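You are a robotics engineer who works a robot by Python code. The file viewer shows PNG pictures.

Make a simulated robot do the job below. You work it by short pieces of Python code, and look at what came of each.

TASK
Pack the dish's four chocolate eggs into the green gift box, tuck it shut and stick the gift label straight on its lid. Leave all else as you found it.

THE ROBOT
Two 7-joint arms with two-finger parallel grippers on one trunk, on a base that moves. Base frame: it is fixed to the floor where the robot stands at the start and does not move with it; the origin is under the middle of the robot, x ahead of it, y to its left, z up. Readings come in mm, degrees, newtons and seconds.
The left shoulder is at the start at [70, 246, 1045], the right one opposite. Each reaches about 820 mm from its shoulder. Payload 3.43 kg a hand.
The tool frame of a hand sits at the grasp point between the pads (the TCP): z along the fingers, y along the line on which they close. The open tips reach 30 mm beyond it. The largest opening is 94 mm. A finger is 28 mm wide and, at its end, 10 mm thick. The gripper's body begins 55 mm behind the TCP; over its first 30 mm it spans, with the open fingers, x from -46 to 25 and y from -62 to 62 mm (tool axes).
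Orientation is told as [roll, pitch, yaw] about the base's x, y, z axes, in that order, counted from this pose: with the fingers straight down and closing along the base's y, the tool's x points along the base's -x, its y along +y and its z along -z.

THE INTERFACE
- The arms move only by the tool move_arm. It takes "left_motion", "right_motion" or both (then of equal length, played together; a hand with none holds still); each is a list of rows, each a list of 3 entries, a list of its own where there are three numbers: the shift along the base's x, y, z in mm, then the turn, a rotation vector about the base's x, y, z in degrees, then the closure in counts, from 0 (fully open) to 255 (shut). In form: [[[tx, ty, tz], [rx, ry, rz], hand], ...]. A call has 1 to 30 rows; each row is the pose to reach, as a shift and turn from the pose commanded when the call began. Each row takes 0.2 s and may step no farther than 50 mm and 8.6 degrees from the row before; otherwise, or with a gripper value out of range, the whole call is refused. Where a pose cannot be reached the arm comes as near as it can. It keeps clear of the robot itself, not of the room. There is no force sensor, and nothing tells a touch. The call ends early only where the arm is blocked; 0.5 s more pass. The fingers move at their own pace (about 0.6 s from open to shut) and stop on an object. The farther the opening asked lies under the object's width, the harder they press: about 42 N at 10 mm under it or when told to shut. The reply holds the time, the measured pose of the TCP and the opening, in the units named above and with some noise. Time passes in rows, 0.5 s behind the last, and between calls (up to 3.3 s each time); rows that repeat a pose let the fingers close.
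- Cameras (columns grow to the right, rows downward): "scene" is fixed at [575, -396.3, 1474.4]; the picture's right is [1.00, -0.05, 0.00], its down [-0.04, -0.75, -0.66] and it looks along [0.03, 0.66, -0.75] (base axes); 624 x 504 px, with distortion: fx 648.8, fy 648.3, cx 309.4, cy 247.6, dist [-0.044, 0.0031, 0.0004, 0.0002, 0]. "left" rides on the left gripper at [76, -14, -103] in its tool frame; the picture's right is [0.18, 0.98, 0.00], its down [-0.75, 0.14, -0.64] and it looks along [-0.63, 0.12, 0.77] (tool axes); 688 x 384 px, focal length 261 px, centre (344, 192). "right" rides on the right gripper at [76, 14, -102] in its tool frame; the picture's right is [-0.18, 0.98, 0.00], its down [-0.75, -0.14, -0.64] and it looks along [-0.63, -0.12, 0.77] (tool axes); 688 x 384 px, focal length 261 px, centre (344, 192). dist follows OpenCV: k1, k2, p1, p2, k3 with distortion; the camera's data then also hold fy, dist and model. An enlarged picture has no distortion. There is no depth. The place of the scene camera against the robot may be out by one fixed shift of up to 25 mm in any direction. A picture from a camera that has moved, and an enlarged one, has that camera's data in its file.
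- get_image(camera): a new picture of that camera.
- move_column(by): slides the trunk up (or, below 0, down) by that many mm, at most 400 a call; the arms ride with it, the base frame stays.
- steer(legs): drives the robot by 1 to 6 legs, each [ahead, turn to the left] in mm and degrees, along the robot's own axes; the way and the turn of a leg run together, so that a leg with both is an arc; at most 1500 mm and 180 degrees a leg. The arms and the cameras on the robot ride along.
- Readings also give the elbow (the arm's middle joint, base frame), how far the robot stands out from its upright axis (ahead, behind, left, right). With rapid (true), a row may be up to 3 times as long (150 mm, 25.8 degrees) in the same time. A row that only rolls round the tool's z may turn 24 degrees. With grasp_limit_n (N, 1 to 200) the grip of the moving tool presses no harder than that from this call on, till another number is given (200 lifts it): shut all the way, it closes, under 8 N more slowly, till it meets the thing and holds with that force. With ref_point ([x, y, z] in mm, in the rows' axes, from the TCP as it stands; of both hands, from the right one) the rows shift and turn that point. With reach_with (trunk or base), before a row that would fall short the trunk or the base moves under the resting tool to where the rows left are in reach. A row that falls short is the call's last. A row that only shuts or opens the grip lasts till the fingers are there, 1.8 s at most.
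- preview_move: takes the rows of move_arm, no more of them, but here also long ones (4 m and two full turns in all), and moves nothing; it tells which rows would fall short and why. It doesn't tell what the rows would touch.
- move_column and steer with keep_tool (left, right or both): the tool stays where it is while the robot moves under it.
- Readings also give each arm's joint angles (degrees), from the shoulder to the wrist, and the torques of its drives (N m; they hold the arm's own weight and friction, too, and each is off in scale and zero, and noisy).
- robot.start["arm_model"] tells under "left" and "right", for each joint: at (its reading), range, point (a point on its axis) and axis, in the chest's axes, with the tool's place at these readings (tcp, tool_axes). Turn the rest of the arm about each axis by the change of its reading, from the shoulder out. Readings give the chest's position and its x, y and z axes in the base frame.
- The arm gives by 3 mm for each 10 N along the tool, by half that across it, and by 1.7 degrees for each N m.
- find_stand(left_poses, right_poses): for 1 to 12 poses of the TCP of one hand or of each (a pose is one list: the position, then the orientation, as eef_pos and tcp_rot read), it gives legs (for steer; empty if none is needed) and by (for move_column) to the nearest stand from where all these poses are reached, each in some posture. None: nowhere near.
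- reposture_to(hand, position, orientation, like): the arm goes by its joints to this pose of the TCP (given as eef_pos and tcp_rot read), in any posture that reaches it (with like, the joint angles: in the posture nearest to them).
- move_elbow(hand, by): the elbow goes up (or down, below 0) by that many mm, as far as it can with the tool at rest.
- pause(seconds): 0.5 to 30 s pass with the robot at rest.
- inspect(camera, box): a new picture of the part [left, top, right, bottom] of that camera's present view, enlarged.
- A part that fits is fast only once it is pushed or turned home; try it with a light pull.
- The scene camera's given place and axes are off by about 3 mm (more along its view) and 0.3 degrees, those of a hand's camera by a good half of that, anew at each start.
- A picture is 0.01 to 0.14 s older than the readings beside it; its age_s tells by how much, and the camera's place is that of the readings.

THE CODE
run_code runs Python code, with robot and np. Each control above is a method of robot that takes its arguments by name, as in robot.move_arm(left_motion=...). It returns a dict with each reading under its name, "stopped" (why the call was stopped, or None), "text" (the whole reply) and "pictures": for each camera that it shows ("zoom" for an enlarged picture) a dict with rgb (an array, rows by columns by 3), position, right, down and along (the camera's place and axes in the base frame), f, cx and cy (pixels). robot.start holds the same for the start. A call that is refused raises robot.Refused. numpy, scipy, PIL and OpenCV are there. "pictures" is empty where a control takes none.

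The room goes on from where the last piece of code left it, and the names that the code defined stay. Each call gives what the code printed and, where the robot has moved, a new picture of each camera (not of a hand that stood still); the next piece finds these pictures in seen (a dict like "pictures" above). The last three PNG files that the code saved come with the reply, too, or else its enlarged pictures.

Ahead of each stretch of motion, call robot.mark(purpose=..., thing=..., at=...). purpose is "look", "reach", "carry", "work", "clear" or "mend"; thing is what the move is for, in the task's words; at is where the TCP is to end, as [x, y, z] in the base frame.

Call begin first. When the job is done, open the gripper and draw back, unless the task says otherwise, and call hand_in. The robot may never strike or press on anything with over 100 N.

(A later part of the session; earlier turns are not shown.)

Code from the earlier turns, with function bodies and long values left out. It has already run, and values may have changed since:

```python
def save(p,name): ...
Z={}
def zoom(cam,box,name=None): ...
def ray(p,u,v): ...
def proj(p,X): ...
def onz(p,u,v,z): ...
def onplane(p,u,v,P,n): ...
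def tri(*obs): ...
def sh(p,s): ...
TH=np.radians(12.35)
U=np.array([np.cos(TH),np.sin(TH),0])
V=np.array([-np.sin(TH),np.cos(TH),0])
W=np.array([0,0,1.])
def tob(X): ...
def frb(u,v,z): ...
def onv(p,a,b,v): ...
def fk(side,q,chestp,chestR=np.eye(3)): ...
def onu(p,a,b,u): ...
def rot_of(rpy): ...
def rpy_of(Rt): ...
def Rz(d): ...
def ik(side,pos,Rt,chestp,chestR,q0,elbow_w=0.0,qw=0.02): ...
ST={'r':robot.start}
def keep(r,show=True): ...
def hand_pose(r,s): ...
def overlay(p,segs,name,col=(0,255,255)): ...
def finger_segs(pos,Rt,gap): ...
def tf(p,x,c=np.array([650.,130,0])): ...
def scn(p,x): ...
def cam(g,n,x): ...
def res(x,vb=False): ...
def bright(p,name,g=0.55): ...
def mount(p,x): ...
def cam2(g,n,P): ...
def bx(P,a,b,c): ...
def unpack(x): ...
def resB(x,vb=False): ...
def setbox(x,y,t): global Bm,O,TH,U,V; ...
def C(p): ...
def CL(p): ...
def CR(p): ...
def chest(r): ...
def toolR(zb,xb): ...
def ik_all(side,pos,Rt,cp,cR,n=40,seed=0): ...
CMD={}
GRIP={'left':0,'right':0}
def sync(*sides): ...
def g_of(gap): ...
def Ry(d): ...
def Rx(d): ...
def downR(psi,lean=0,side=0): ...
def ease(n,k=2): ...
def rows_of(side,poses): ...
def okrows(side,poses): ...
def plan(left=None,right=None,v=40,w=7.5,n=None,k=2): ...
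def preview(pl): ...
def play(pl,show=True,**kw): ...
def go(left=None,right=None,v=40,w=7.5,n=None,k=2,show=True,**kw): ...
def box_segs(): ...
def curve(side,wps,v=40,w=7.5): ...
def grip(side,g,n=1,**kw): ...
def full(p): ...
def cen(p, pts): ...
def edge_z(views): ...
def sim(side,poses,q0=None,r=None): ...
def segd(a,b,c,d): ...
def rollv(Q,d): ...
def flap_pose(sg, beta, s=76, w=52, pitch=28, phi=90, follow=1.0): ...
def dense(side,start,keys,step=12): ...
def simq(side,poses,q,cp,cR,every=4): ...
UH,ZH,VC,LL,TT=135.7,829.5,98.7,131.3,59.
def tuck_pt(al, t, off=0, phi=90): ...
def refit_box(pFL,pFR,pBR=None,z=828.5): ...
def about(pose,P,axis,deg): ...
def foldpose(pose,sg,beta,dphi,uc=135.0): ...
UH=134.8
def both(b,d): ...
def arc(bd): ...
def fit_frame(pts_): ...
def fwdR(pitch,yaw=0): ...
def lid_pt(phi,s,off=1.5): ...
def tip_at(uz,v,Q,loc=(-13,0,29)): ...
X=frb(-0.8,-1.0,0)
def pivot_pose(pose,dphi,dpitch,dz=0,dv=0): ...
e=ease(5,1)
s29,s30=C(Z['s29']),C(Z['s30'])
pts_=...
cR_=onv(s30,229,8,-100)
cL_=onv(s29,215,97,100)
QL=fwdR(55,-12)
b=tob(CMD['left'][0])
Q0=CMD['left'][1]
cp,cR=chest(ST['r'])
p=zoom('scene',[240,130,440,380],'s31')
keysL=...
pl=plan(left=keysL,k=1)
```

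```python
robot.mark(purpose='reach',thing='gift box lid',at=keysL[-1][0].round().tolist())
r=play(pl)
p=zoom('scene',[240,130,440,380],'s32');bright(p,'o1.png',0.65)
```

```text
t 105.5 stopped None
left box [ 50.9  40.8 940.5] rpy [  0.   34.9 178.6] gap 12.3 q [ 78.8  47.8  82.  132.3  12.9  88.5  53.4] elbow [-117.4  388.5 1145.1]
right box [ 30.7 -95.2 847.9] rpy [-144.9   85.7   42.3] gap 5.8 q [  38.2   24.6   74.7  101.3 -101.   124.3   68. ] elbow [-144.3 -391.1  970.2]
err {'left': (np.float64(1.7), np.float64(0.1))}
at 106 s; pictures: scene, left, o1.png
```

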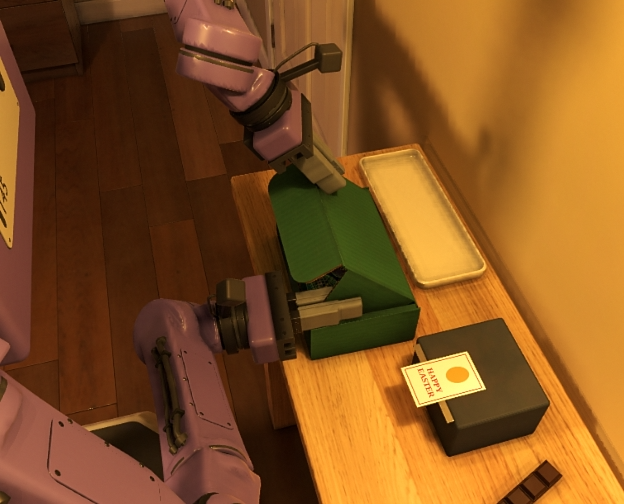

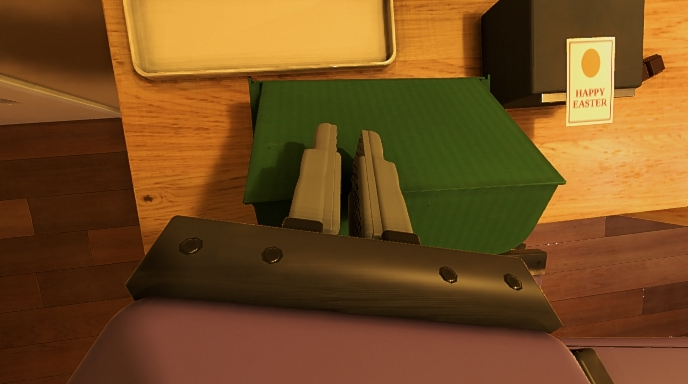

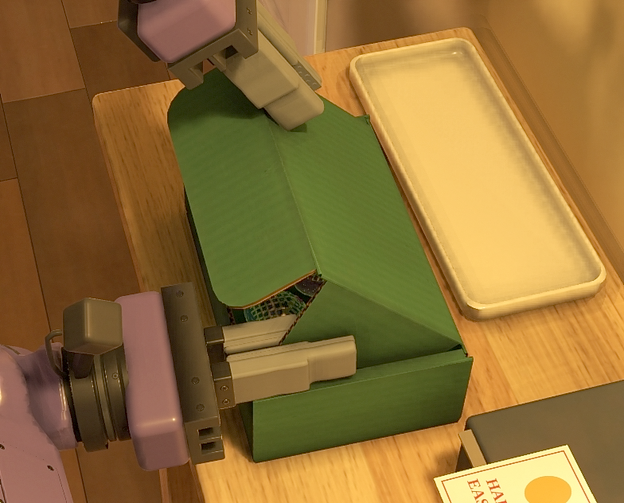

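```python
QR=fwdR(-4,4)
b=tob(CMD['right'][0]);Q0=CMD['right'][1]
GRIP['right']=g_of(24)
keysR=[(frb(b[0]-55,b[1]-3,b[2]+2),Q0,None,20),(frb(-62,-88,862),fwdR(-4,6),None,25),(frb(-64,-52,893),QR,None,25)]
pl=plan(right=keysR,k=1);preview(pl)
robot.mark(purpose='clear',thing='gift box right side flap',at=keysR[-1][0].round().tolist())
r=grip('right',g_of(24))
r=play(pl)
robot.mark(purpose='work',thing='gift box lid',at=tip_at(lid_pt(32,112),38,QL).round().tolist())
r=go(left=[(tip_at(lid_pt(ph,112),38,QL),QL,None,8) for ph in(40,36,32)],k=1)
p=zoom('scene',[240,130,440,380],'s33');bright(p,'o1.png',0.65)
p=zoom('right',[60,0,560,280],'r33');bright(p,'o2.png',0.6)
```

```text
8 rows: every row is in reach
gap 23.8 [ 32.4 -96.1 848.3] None
t 108.5 stopped None
left box [ 53.   40.9 942.3] rpy [  0.1  34.7 178.9] gap 8.4 q [ 78.9  47.8  82.1 132.1  13.3  88.5  53.3] elbow [-117.4  388.5 1145.1]
right box [-63.5 -50.5 891.2] rpy [-179.2   86.1   15.5] gap 23.9 q [  29.7   22.6   73.2  112.6 -115.6  127.3   51. ] elbow [-174.7 -383.4  946.2]
err {'right': (np.float64(2.4), np.float64(0.1))}
t 110.0 stopped None
left box [ 34.2  40.9 921.4] rpy [  0.1  34.8 178.9] gap 9.0 q [ 74.8  48.   80.8 133.6   7.3  89.2  55.2] elbow [-120.8  390.7 1132.8]
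right box [-63.3 -51.  890.9] rpy [-179.3   86.1   15.5] gap 23.9 q [  28.9   22.9   73.8  112.2 -115.4  126.1   51.9] elbow [-180.1 -384.6  945.5]
err {'left': (np.float64(1.8), np.float64(0.3))}
at 110 s; pictures: scene, right, left, o1.png, o2.png
```

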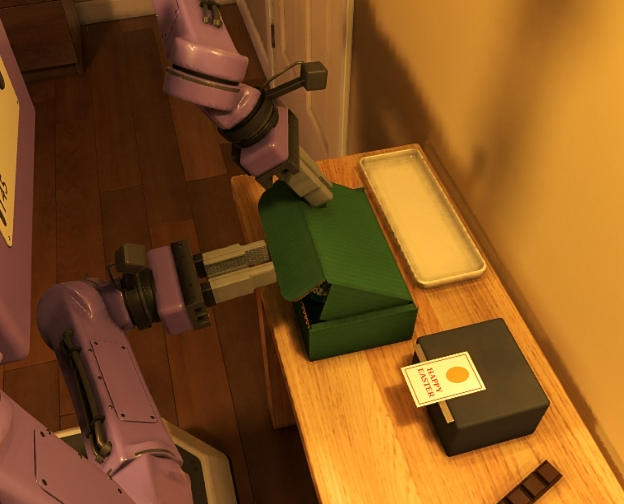

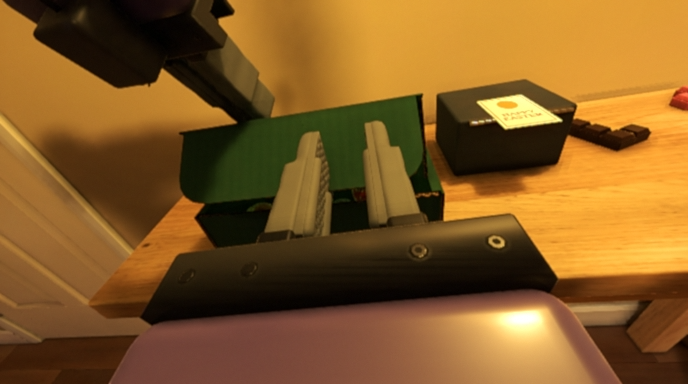

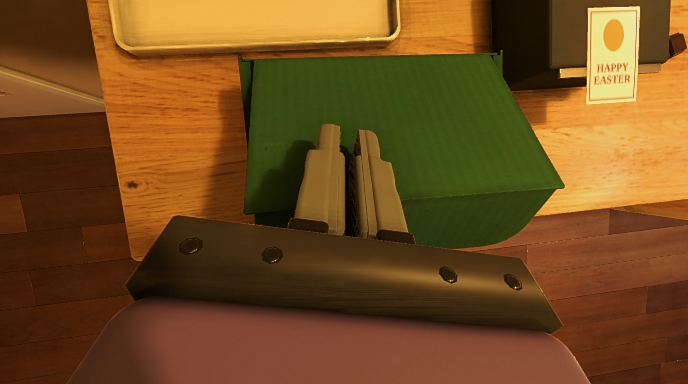

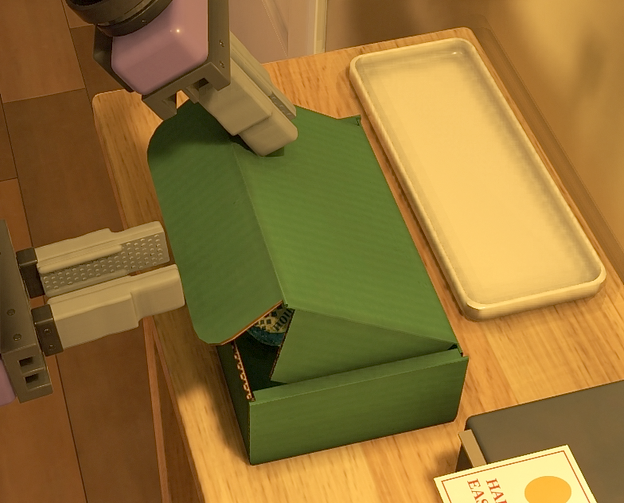

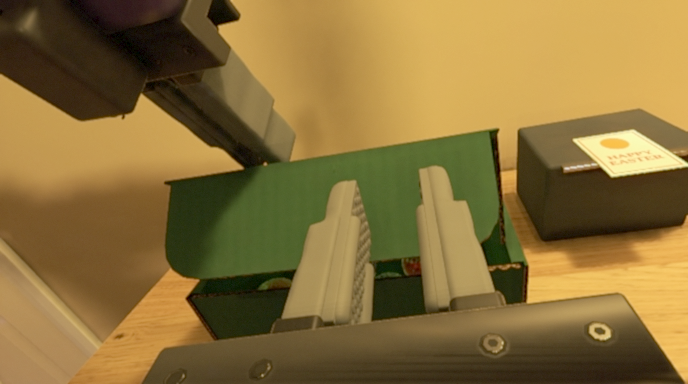

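```python
s33,r33=C(Z['s33']),CR(Z['r33'])
pts_=[(onz(s33,253,464,761),(0.8,-110.2)),(onz(s33,456,419,761),(135.6,-110.2)),(onz(s33,468,357,828.5),(136.3,-110.2)),(onz(s33,361,116,828.5),(136.3,110.2)),(onz(s33,249,405,828.5),(0,-110.2))]
fit_frame(pts_)
print('r cam front rim',tob(onz(r33,528,265,828.5)),tob(onz(r33,186,297,828.5)))
X,e=tri((r33,496,130),(s33,284,305));cR_=tob(X);print('crease R',cR_,e,np.degrees(np.arctan2(cR_[2]-ZH,UH-cR_[0])))
lf=CL(seen['left']);X,e=tri((r33,166,182),(lf,245,213));print('crease L',tob(X),e)
X,e=tri((r33,496,130),(lf,564,187));print('crease R2',tob(X),e)
tp=onv(s33,232,342,-93);print('tuck',tp,np.degrees(np.arctan2(tp[2]-cR_[2],cR_[0]-tp[0])))
print(tob(CMD['left'][0]),tob(CMD['right'][0]), 'left tip',tob(hand_pose(ST['r'],'left')[0]+QL@np.array([-13,0,29])))
```

```text
moved [-3.5 -1.4  0. ] dyaw 0.6 res 1.0
r cam front rim [  -0.2 -111.9  828.5] [  1.5 108.2 828.5]
crease R [ 22.4 -98.4 899.9] [0.3 0.3] 32.06520979115326
crease L [ 24.3  95.4 899.8] [0.9 0.9]
crease R2 [ 23.8 -99.1 899.5] [0.4 0.4]
tuck [ -6.5 -93.  868.9] -47.14093291591301
[ 38.7  40.2 921.3] [-61.  -50.1 893. ] left tip [ 44.   40.6 890.2]
at 110 s; pictures: none, as the robot has not moved
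```

```python
QR=fwdR(-5,2)
keysR=[(tip_at(tuck_pt(al,42,2.5,32),-45,QR),QR,None,vv) for al,vv in[(68,18),(80,8),(92,8),(103,8),(112,7)]]
print([tob(k[0]) for k in keysR],tuck_pt(112,59,0,32))
robot.mark(purpose='work',thing='gift box tuck flap',at=keysR[-1][0].round().tolist())
r=go(right=keysR,k=1)
p=zoom('scene',[260,180,440,370],'s34');bright(p,'o1.png',0.6)
p=zoom('right',[60,0,560,280],'r34');bright(p,'o2.png',0.6)
```

```text
[array([-42. , -46. , 886.8]), array([-36.5, -46. , 880. ]), array([-29.7, -46. , 874.4]), array([-22.6, -46. , 870.6]), array([-16.3, -46. , 868.6])] [ 13.2 841. ]
t 111.9 stopped None
left box [ 38.   42.4 922.6] rpy [  0.1  34.8 178.9] gap 8.7 q [ 74.8  48.   80.8 133.6   7.4  89.2  55.1] elbow [-113.4  393.2 1132.8]
right box [-19.2 -45.1 867.1] rpy [178.7  85.   12. ] gap 23.8 q [  33.5   19.9   73.6  103.6 -109.1  125.    58.7] elbow [-157.1 -367.3  954.7]
err {'right': (np.float64(3.4), np.float64(0.1))}
at 112 s; pictures: scene, right, o1.png, o2.png
```

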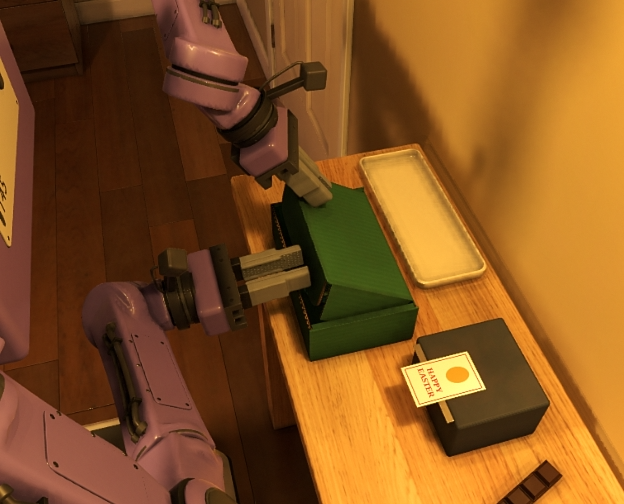

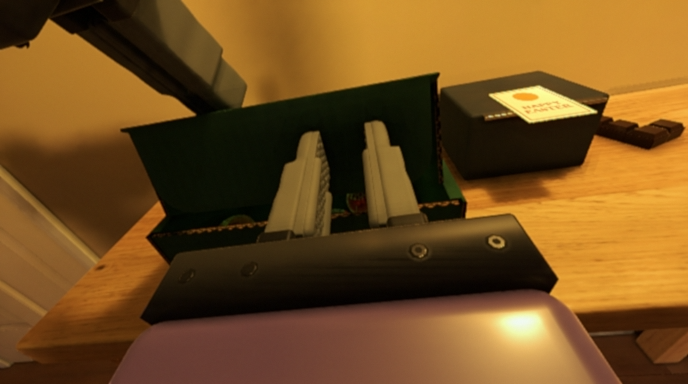

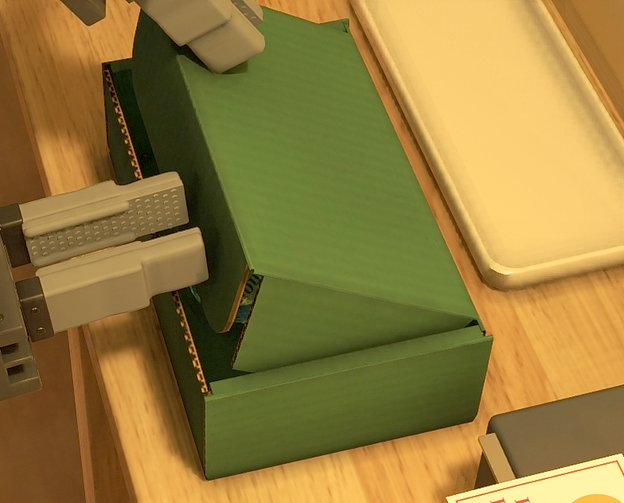

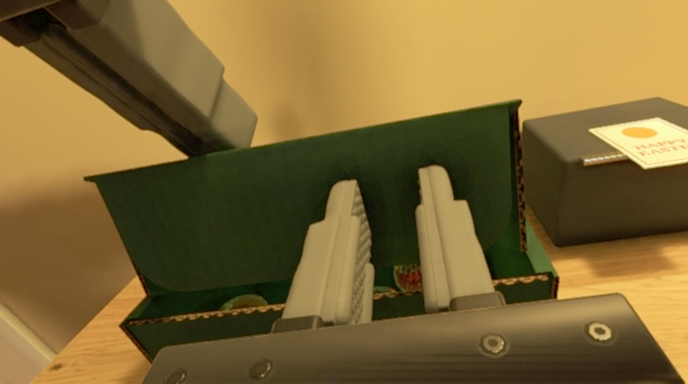

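```python
s34=C(Z['s34'])
print('box',tob(onz(s34,208,479,761)),tob(onz(s34,205,399,828.5)),tob(onz(s34,102,64,828.5)),tob(onz(s34,493,336,828.5)))
a_=onv(s34,246,269,-94);b_=onv(s34,231,320,-94);print(a_,b_,np.degrees(np.arctan2(b_[2]-a_[2],a_[0]-b_[0])))
d_=(b_-a_)/np.linalg.norm(b_-a_);tip=a_+d_*58;print('tip',tip,'radius',np.hypot(UH-tip[0],tip[2]-ZH), onv(s34,216,333,-78))
print('L',onv(s34,133,45,94),onv(s34,132,75,94))
```

```text
box [   1.4 -110.2  761. ] [   0.2 -110.1  828.5] [ -0.8 109.5 828.5] [ 137.  -109.   828.5]
[ 22.4 -94.  895.2] [ 16.1 -94.  861.1] -79.48476789487452
tip [ 11.9 -94.  838.2] radius 123.24368066635436 [ 13.5 -78.  831.4]
L [ 13.5  94.  853.5] [ 12.2  94.  832.1]
at 112 s; pictures: none, as the robot has not moved
```

```python
seq=[(28,112,41),(24,112,39),(20,111,32)]
kl=[(tip_at(lid_pt(ph,112),38+2.2,QL)+U*2.5,QL,None,7) for ph,al,t in seq]
kr=[(tip_at(tuck_pt(al,t,2.5,ph),-45,QR),QR,None,7) for ph,al,t in seq]
print([tob(k[0]) for k in kl],[tob(k[0]) for k in kr])
robot.mark(purpose='work',thing='gift box tuck flap',at=kl[-1][0].round().tolist())
r=go(left=kl,right=kr,k=1)
p=zoom('scene',[260,180,440,370],'s35');bright(p,'o1.png',0.6)
p=zoom('right',[60,0,560,280],'r35');bright(p,'o2.png',0.6)
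```

```text
[array([ 33.3,  41.5, 914.6]), array([ 29.8,  41.5, 907.6]), array([ 26.7,  41.5, 900.4])] [array([-17.9, -46. , 861.1]), array([-19. , -46. , 854.4]), array([-20.5, -46. , 852.8])]
t 113.4 stopped None
left box [ 27.1  44.3 904. ] rpy [  0.1  34.9 178.8] gap 8.8 q [ 72.6  48.2  78.4 133.9   3.4  88.2  57.4] elbow [-115.5  393.8 1123.3]
right box [-22.1 -45.7 852.9] rpy [179.1  85.   12.3] gap 23.8 q [  32.8   19.    72.5  100.7 -109.6  125.5   60.7] elbow [-159.2 -363.1  950.2]
err {'left': (np.float64(4.6), np.float64(0.1)), 'right': (np.float64(1.6), np.float64(0.1))}
at 114 s; pictures: scene, right, left, o1.png, o2.png
```

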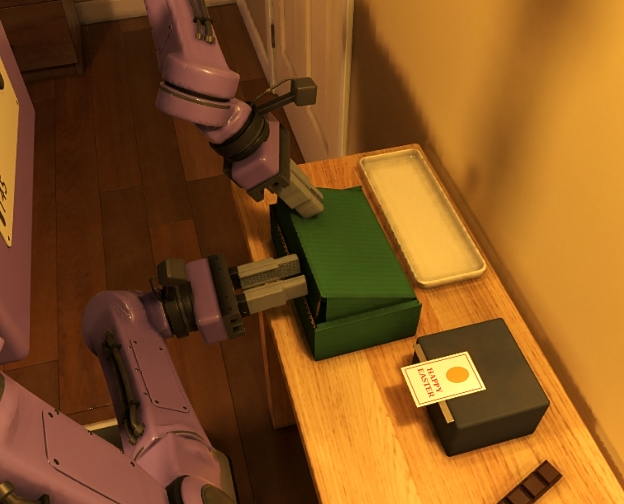

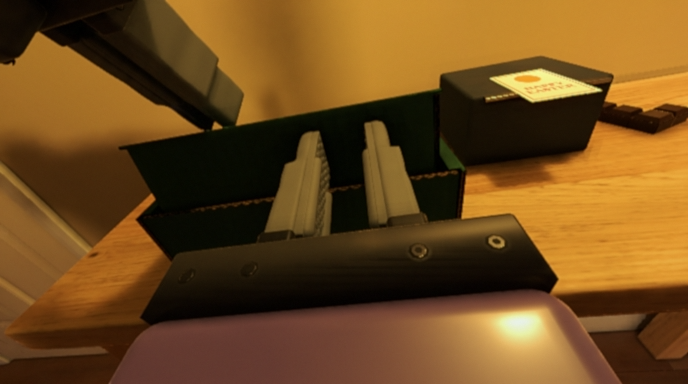

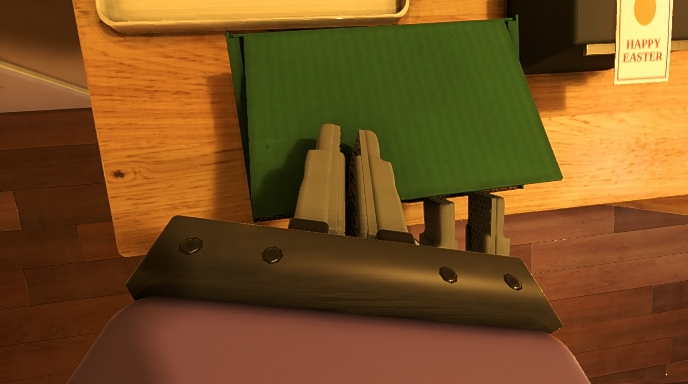

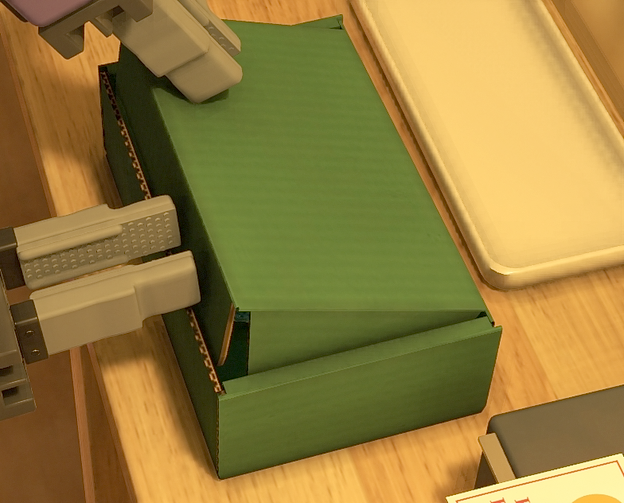

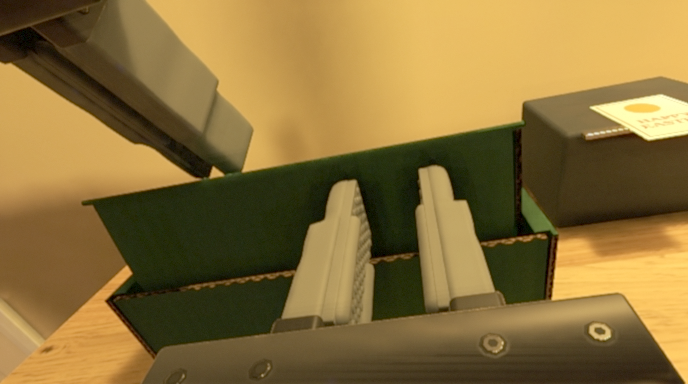

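```python
s35=C(Z['s35'])
fit_frame([(onz(s35,221,479,761),(0.8,-110.2)),(onz(s35,483,412,761),(135.6,-110.2)),(onz(s35,501,327,828.5),(136.3,-110.2)),(onz(s35,342,15,828.5),(136.3,110.2)),(onz(s35,218,399,828.5),(0,-110.2)),(onz(s35,99,66,828.5),(0,110.2))])
cR_=onv(s35,237,309,-99);print(cR_,np.degrees(np.arctan2(cR_[2]-ZH,UH-cR_[0])))
QL=CMD['left'][1]
t0=tob(CMD['left'][0]+QL@np.array([-13,0,29]));print('cmd tip',t0,'meas tip',tob(hand_pose(ST['r'],'left')[0]+QL@np.array([-13,0,29])),ST['r']['left_joint torques'])
s0=np.hypot(UH-t0[0],t0[2]-ZH);print(s0)
kl=[(tip_at(lid_pt(ph,s0),t0[1],QL),QL,None,8) for ph in(18,12,6,0)]
b=tob(CMD['right'][0])
kr=[(frb(b[0]-25,b[1]-4,b[2]+2),CMD['right'][1],None,15),(frb(b[0]-42,b[1]-40,b[2]+6),CMD['right'][1],None,15)]
robot.mark(purpose='work',thing='gift box lid',at=kl[-1][0].round().tolist())
r=go(left=kl,right=kr,k=1);print(r['left_joint torques'])
p=zoom('scene',[260,180,440,370],'s36');bright(p,'o1.png',0.6)
p=zoom('right',[60,0,560,280],'r36');bright(p,'o2.png',0.6)
```

```text
moved [ 1.7 -1.5  0. ] dyaw 2.4 res 0.9
[ 11.4 -99.  876.4] 20.79265953089669
cmd tip [ 32.6  40.4 869.2] meas tip [ 33.   43.2 872.8] [8.89, 0.02, 5.42, 2.39, 0.04, 0.05, 0.08]
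109.67807187464845
t 115.7 stopped None
left box [ 19.4  43.2 861.9] rpy [ -0.1  34.8 178.8] gap 8.7 q [ 68.5  46.6  74.8 130.9  -2.5  85.6  61.1] elbow [-102.6  394.2 1108.2]
right box [-67.1 -82.9 857.6] rpy [179.3  85.   12.4] gap 23.9 q [  29.1   27.2   70.6  109.3 -118.7  129.2   57.3] elbow [-201.9 -393.2  952.6]
err {'left': (np.float64(1.3), np.float64(0.3)), 'right': (np.float64(1.7), np.float64(0.2))}
[8.64, -0.42, 5.13, 3.09, -0.09, -0.3, 0.14]
at 116 s; pictures: scene, right, left, o1.png, o2.png
```

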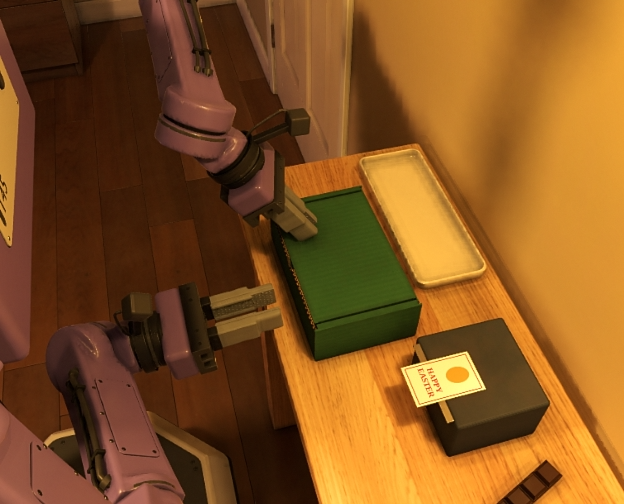

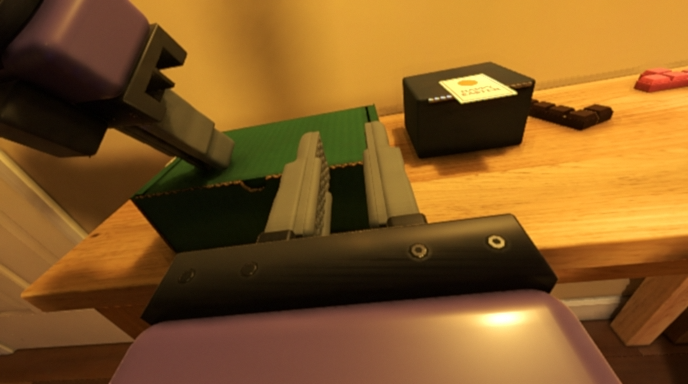

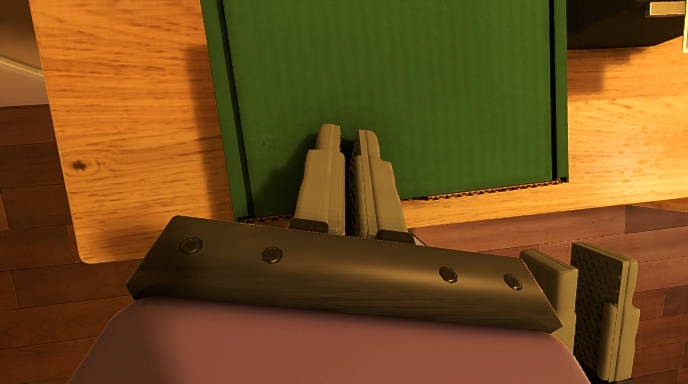

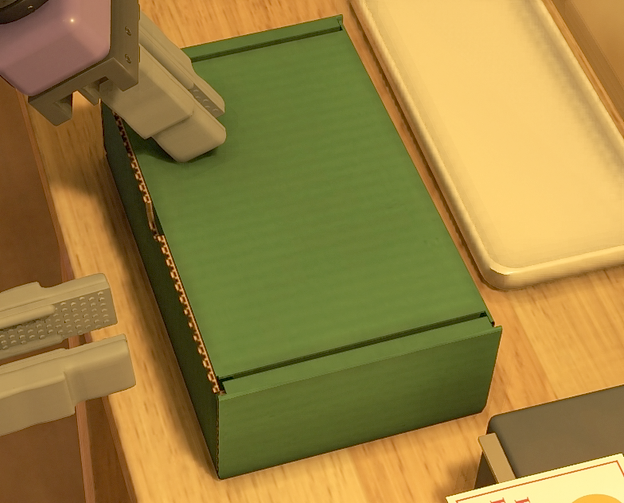

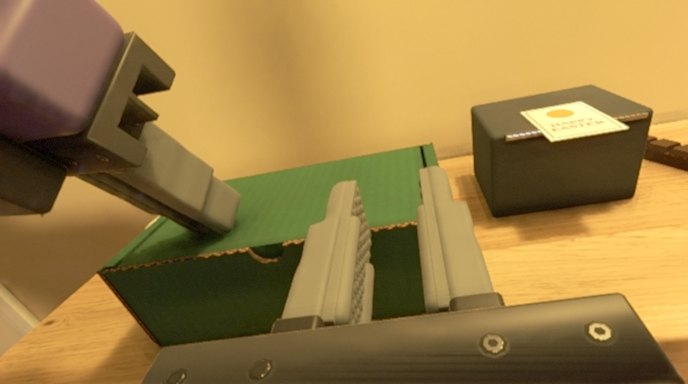

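```python
p=zoom('scene',[295,295,365,355],'s37');bright(p,'o1.png',0.6)
b=tob(CMD['left'][0])
r=go(left=[(frb(b[0],b[1],b[2]-4),QL,None,4)],k=1);print(r['left_joint torques'])
p=zoom('scene',[295,295,365,355],'s38');bright(p,'o2.png',0.6)
```

```text
t 116.4 stopped None
left box [ 19.5  43.2 859.9] rpy [  0.   34.7 178.7] gap 8.6 q [ 68.2  46.7  74.6 130.6  -2.7  85.   61.3] elbow [-104.3  396.7 1104.8]
right box [-67.1 -83.2 857.5] rpy [179.3  85.   12.3] gap 23.9 q [  29.    27.1   70.6  109.1 -118.8  129.3   57.2] elbow [-200.1 -395.6  949.3]
err {'left': (np.float64(2.1), np.float64(0.3))}
[8.6, 1.57, 4.9, 2.73, -0.11, 0.07, 0.15]
at 116 s; pictures: scene, left, o1.png, o2.png
```

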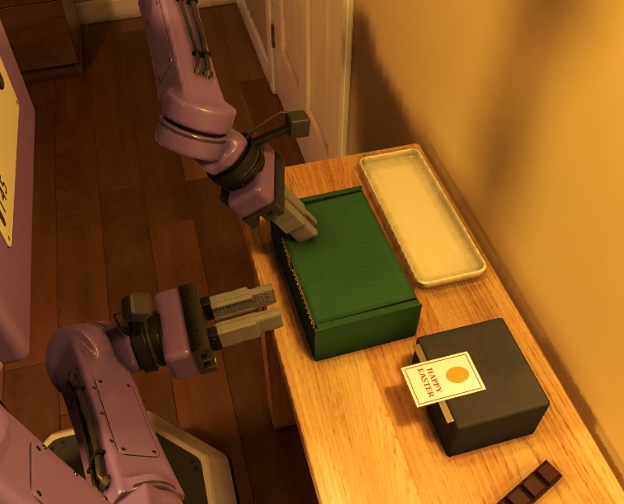

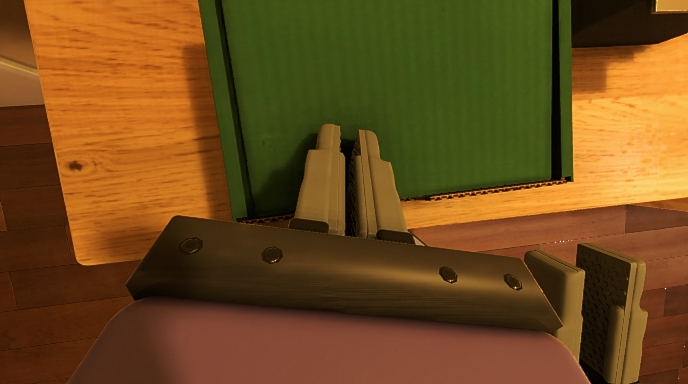

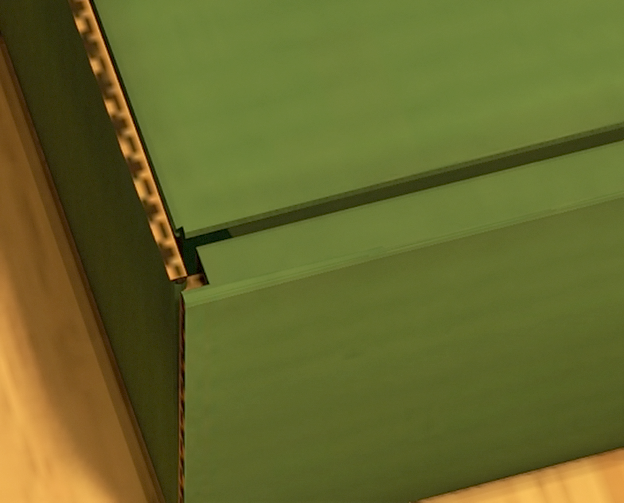

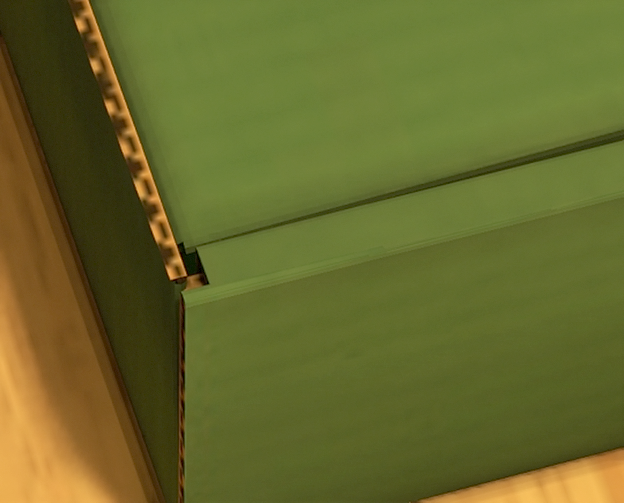

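```python
b=tob(CMD['left'][0])
robot.mark(purpose='clear',thing='gift box lid',at=frb(b[0]+8,b[1]+6,b[2]+36).round().tolist())
r=go(left=[(frb(b[0],b[1],b[2]+14),QL,None,8),(frb(b[0]+8,b[1]+6,b[2]+36),QL,None,15)],k=1)
p=zoom('scene',[295,295,365,355],'s39');bright(p,'o1.png',0.6)
p=zoom('scene',[260,180,440,370],'s40');bright(p,'o2.png',0.6)
p=zoom('right',[110,60,420,260],'r40');bright(p,'o3.png',0.6)
```

```text
t 117.7 stopped None
left box [ 29.5  50.1 894.2] rpy [  0.1  34.7 178.8] gap 8.7 q [ 72.5  49.   77.2 133.4   3.3  86.3  58.1] elbow [-106.2  403.4 1124.7]
right box [-67.  -82.9 857.5] rpy [179.1  85.   12.4] gap 23.9 q [  29.    27.1   70.6  109.2 -118.8  129.3   57.2] elbow [-200.1 -395.6  949.3]
err {'left': (np.float64(3.1), np.float64(0.3))}
at 118 s; pictures: scene, left, o1.png, o2.png, o3.png
```

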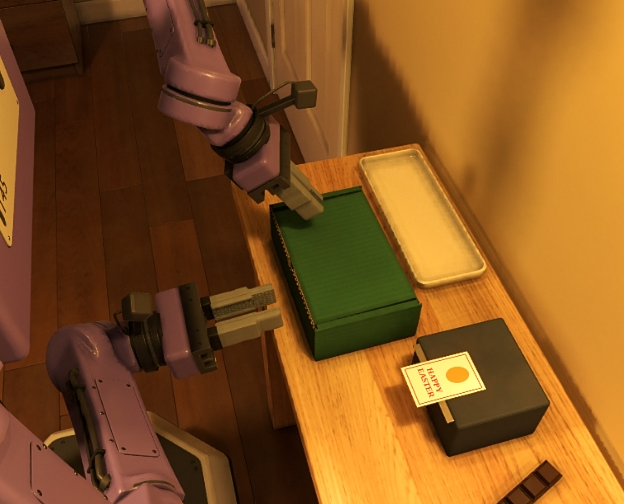

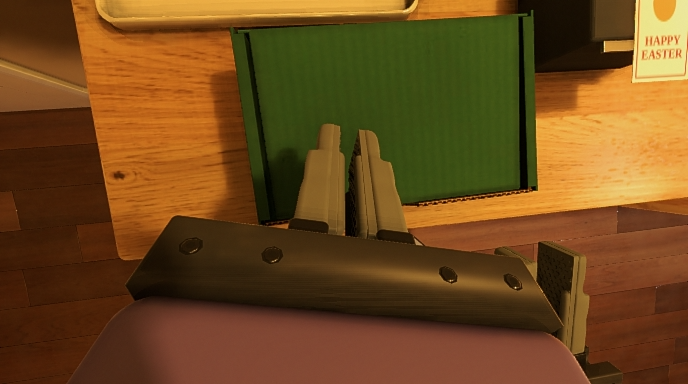

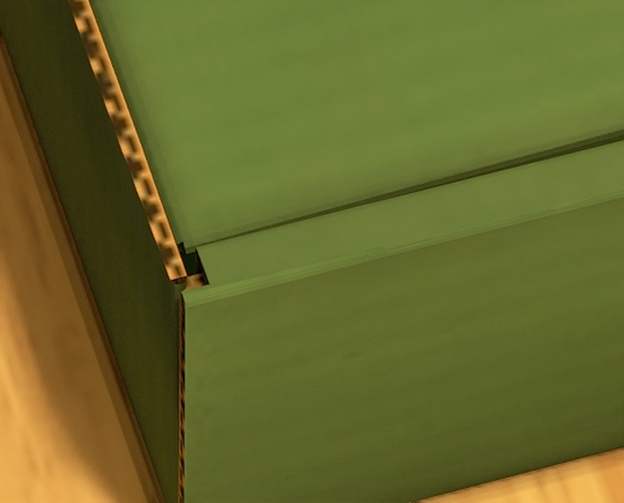

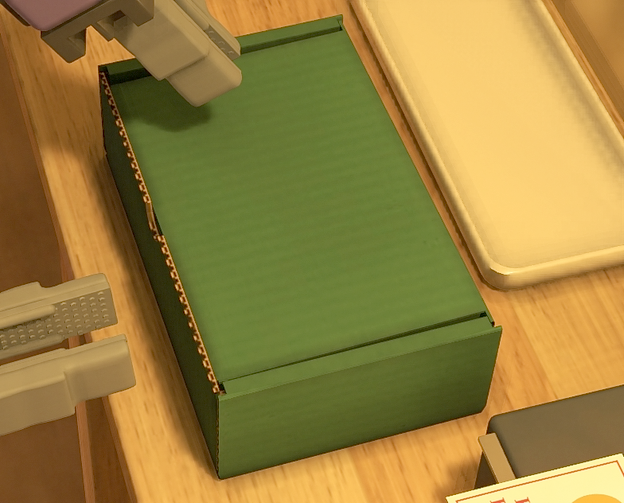

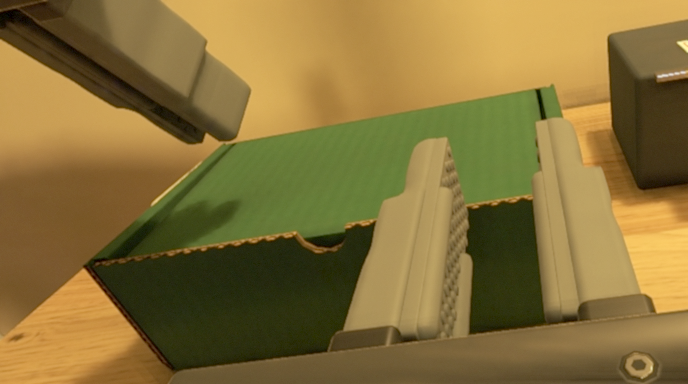

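```python
p=zoom('right',[415,55,535,125],'r41')
p=zoom('left',[568,0,688,100],'l41')
p=zoom('scene',[390,335,495,425],'s41')
```

```text
at 118 s; pictures: 204_zoom.png, 205_zoom.png, 206_zoom.png
```

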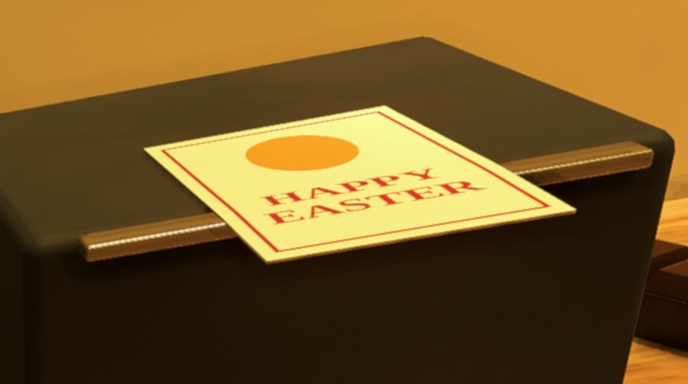

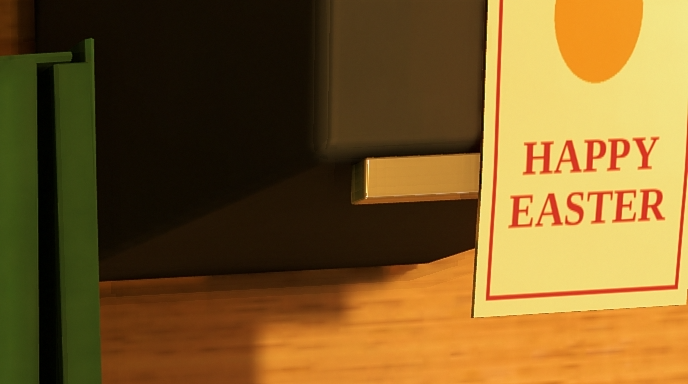

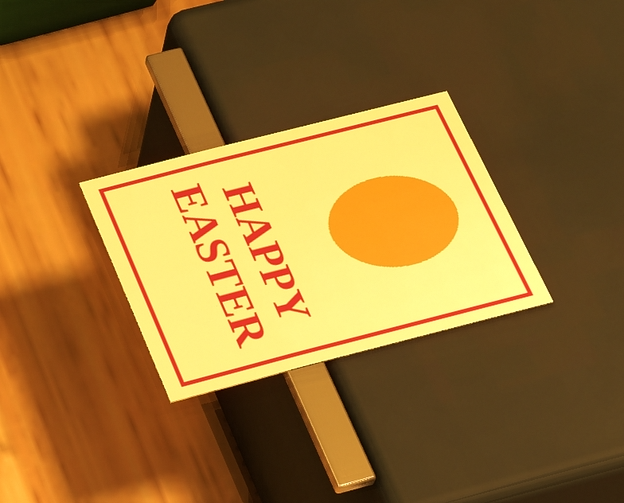

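```python
r41,l41,s41=CR(Z['r41']),CL(Z['l41']),C(Z['s41'])
LC=[]
for ob in [((r41,267,260),(s41,79,183),(l41,474,317)),((r41,144,148),(s41,446,91)),((r41,385,105),(s41,553,302)),((r41,577,209),(s41,171,402))]:
    X,e=tri(*ob);LC.append(X);print(tob(X),e)
X,e=tri((r41,82,239),(s41,146,57),(l41,365,196));BAR=X;print('bar',tob(X),e)
LC=np.array(LC);LM=LC.mean(0)
for z in (833,):
    cs=np.array([onz(s41,a,b,LM[2]) for a,b in[(79,183),(446,91),(553,302),(171,402)]])
    d=(cs[1]-cs[0])+(cs[2]-cs[3]);d2=(cs[0]-cs[3])+(cs[1]-cs[2])
    print('yaw',np.degrees(np.arctan2(d[1],d[0])),np.degrees(np.arctan2(-d2[0],d2[1])),'size',np.linalg.norm(d)/2,np.linalg.norm(d2)/2,'box yaw',np.degrees(TH))
LY=np.degrees(np.arctan2(d[1],d[0]))
LU=Rz(LY)@np.array([1.,0,0]);LV=Rz(LY)@np.array([0,1.,0])
N0=(LC[0]+LC[3])/2;print('near mid',tob(N0),'overhang',(BAR-N0)@LU)
def labR(pitch,yaw):   # fingers along the label, closing up and down, camera to the left
    return Rz(yaw)@Ry(pitch)@np.c_[[0,1.,0],[0,0,1.],[1.,0,0]]
QG=labR(0,LY);print(np.linalg.det(QG))
G0=N0+LU*(17-30);G0[2]=LM[2]-0.3
keys=[((CMD['right'][0]+G0-LU*45)/2-LU*25+W*8,Rz(LY)@Rx(-50)@Rz(-LY)@fwdR(0,LY-np.degrees(TH)),None),(G0-LU*45,QG,None),(G0,QG,None,12)]
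pl=plan(right=keys,k=1);preview(pl)
cp,cR=chest(ST['r'])
QP=labR(20,np.degrees(TH))
more=keys+[(G0+W*30,labR(20,LY)),(frb(20,-120,880),QP),(frb(15,0,870),QP),(frb(15,0,850),QP),(frb(-30,0,855),QP)]
print(simq('right',dense('right',CMD['right'],more),np.array(ST['r']['right_joint angles']),cp,cR,4)[1:])
```

```text
[  76.3 -190.1  834.2] [1.5 0.9 1.3]
[ 156.5 -191.4  834. ] [1. 1.]
[ 155.4 -241.6  833.9] [1. 1.]
[  75.1 -239.9  833.1] [1. 1.]
bar [ 101.4 -165.4  834.5] [0.7 0.5 1. ]
yaw 12.61710944677445 12.350190122012354 size 80.56914994054074 50.37782507665384 box yaw 13.591393280543166
near mid [  75.7 -215.   833.6] overhang 24.84625263703834
0.9999999999999997
17 rows: every row is in reach
     [-66. -89. 859.] [  29.   29.   71.  111. -118.  128.   53.] 0.0 [-203. -401.  954.]
     [ -61. -113.  858.] [  29.   34.   72.  114. -115.  124.   37.] 0.0 [-209. -425.  965.]
     [ -52. -140.  855.] [  29.   39.   73.  117. -111.  120.   22.] 0.0 [-214. -448.  978.]
     [ -32. -175.  847.] [  32.   45.   73.  117. -106.  115.   10.] 0.0 [-215. -472.  998.]
     [   7. -211.  835.] [ 37.  49.  73. 114. -99. 108.   0.] 0.0 [-208. -487. 1019.]
     [  45. -215.  833.] [ 40.  48.  74. 110. -93. 103.  -1.] 0.0 [-193. -483. 1024.]
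     [  63. -215.  838.] [ 44.  49.  74. 113. -82.  97.  -1.] 0.0 [-187. -488. 1036.]
     [  56. -204.  869.] [ 50.  54.  77. 126. -59.  92. -12.] 0.0 [-184. -505. 1064.]
     [ 18. -89. 880.] [ 45.  32.  79. 122. -69. 114. -30.] 0.0 [-145. -419. 1005.]
     [ 15.  -0. 856.] [ 42.  14.  79. 106. -71. 118. -32.] 0.0 [-136. -330.  974.]
     [-30.  -0. 855.] [ 38.  14.  77. 110. -80. 126. -37.] 0.0 [-152. -328.  961.]
(np.float64(0.0), 16, 8)
at 118 s; pictures: scene
```

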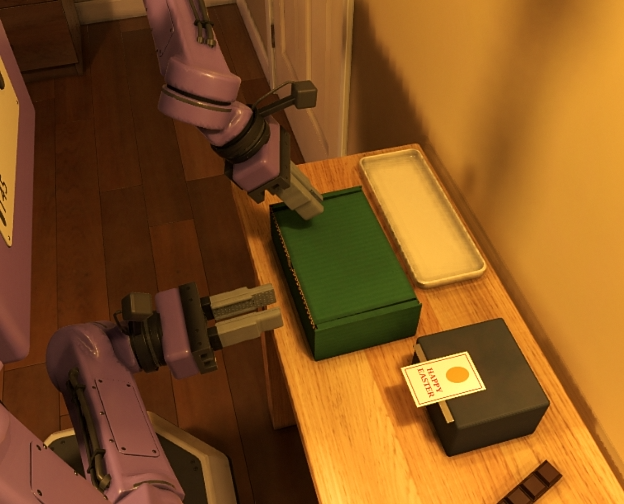

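```python
robot.mark(purpose='reach',thing='gift label',at=G0.round().tolist())
r=play(pl)
p=zoom('right',[250,40,450,220],'r42');bright(p,'o1.png',0.8)
p=zoom('scene',[350,325,500,445],'s42');bright(p,'o2.png',0.8)
print('tcp rel label',(np.array(r['right_eef_pos'])-N0)@np.c_[LU,LV,W])
```

```text
t 121.7 stopped None
left box [ 29.5  50.  894. ] rpy [  0.1  34.7 178.8] gap 8.7 q [ 72.6  49.   77.2 133.4   3.3  86.4  58.1] elbow [-106.2  403.4 1124.7]
right box [  62.9 -215.4  833.2] rpy [ 89.8   0.2 -77.3] gap 23.9 q [ 41.3  47.6  75.  108.4 -89.6  99.3   0.6] elbow [-191.3 -482.4 1024.4]
err {'right': (np.float64(0.7), np.float64(0.3))}
tcp rel label [-12.8  -0.6  -0.4]
at 122 s; pictures: scene, right, o1.png, o2.png
```

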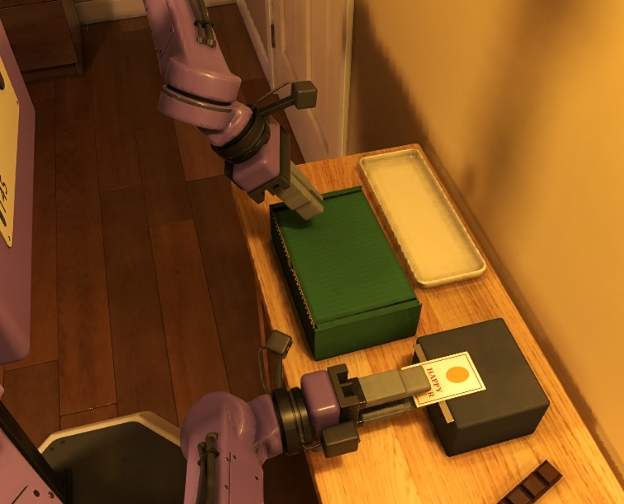

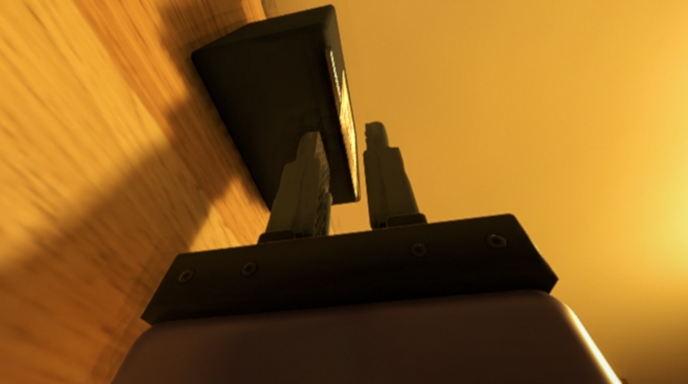

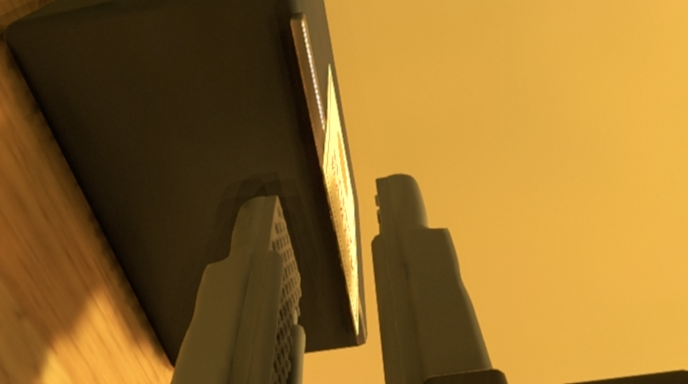

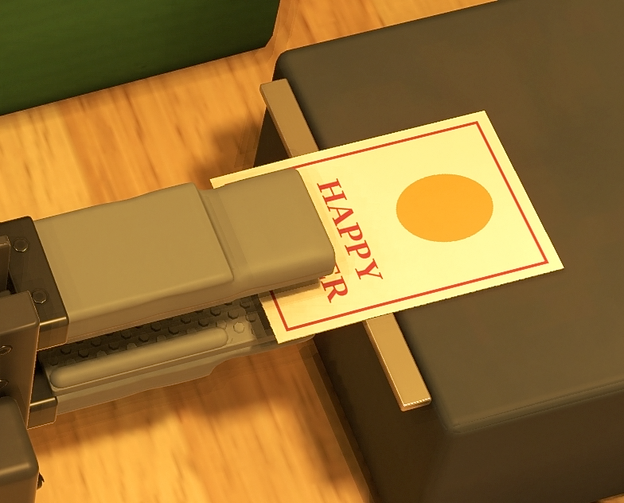

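```python
r42=CR(Z['r42'])
print('near-left',tob(onplane(r42,322,165,LC[0],LV)),'far-left',tob(onplane(r42,330,64,LC[0],LV)))
r=grip('right',255,grasp_limit_n=15)
sync('right');PG=CMD['right']
FAR=N0+LU*80.5
def peel(a): return about(PG,FAR,LV,a)
robot.mark(purpose='work',thing='gift label',at=peel(22)[0].round().tolist())
r=go(right=[peel(a)+(255,5) for a in(4,8,12)],w=3,k=1)
p=zoom('right',[250,20,450,200],'r43');bright(p,'o1.png',0.8)
p=zoom('scene',[350,310,560,470],'s43');bright(p,'o2.png',0.8)
```

```text
near-left [  78.1 -190.2  835.3] far-left [ 155.7 -191.5  836.8]
gap 0.3 [  62.3 -214.7  835.8] None
t 124.8 stopped None
left box [ 28.4  51.7 894.3] rpy [  0.1  34.7 178.8] gap 8.7 q [ 72.6  49.   77.2 133.4   3.3  86.4  58.1] elbow [-106.2  403.4 1124.7]
right box [  65.  -213.3  851. ] rpy [ 77.9   0.1 -77.5] gap 0.2 q [ 46.4  52.3  75.9 118.9 -71.2  92.9  -4.9] elbow [-187.5 -496.2 1052.6]
err {'right': (np.float64(4.5), np.float64(0.6))}
at 125 s; pictures: scene, right, o1.png, o2.png
```

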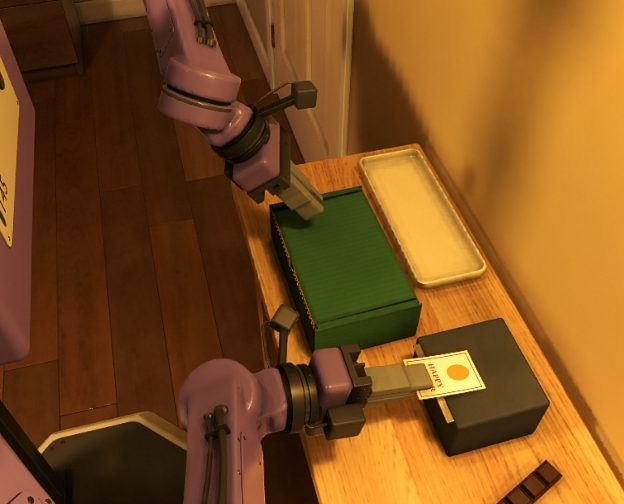

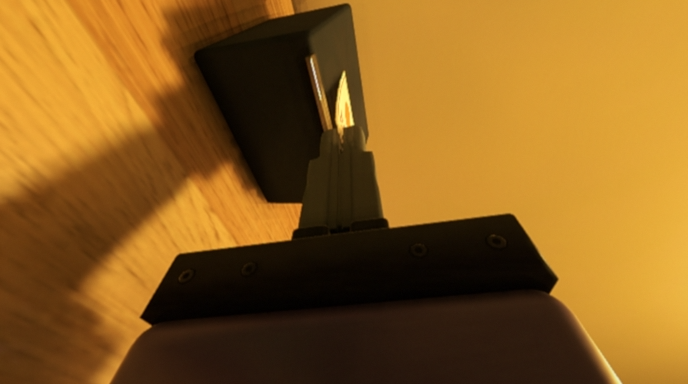

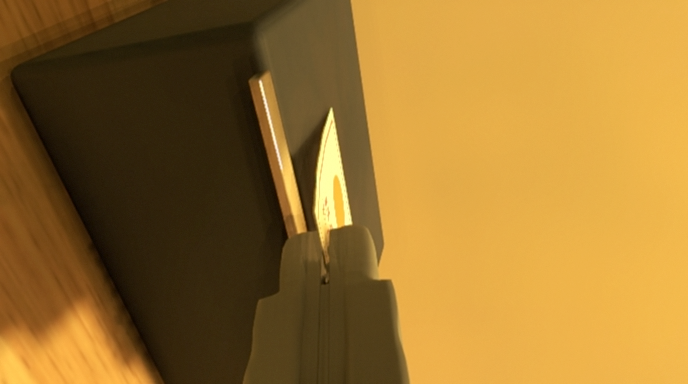

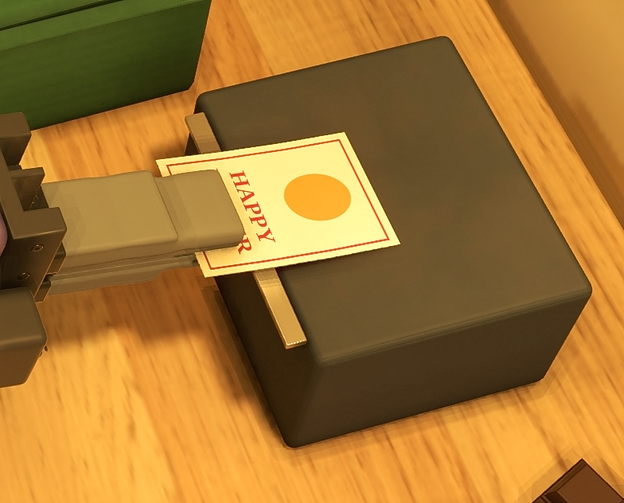

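```python
def peel2(a,du,dz):
    p,Q=peel(a);return (p+LU*du+W*dz,Q,255,6)
r=go(right=[peel2(18,1.5,1),peel2(23,3,6),peel2(23,4,22)],w=3,k=1)
p=zoom('right',[250,0,450,180],'r44');bright(p,'o1.png',0.8)
p=zoom('scene',[350,290,560,470],'s44');bright(p,'o2.png',0.8)
```

```text
t 126.8 stopped None
left box [ 28.5  51.6 894.2] rpy [  0.1  34.7 178.8] gap 8.7 q [ 72.4  49.   77.  133.2   3.   86.2  58.2] elbow [-103.4  404.5 1124.9]
right box [  74.2 -213.8  892.4] rpy [ 67.1   0.3 -77.5] gap 0.2 q [ 52.5  57.2  80.7 128.6 -49.1  88.1 -13.6] elbow [-185.8 -515.  1081.7]
err {'right': (np.float64(2.3), np.float64(0.5))}
at 127 s; pictures: scene, right, o1.png, o2.png
```

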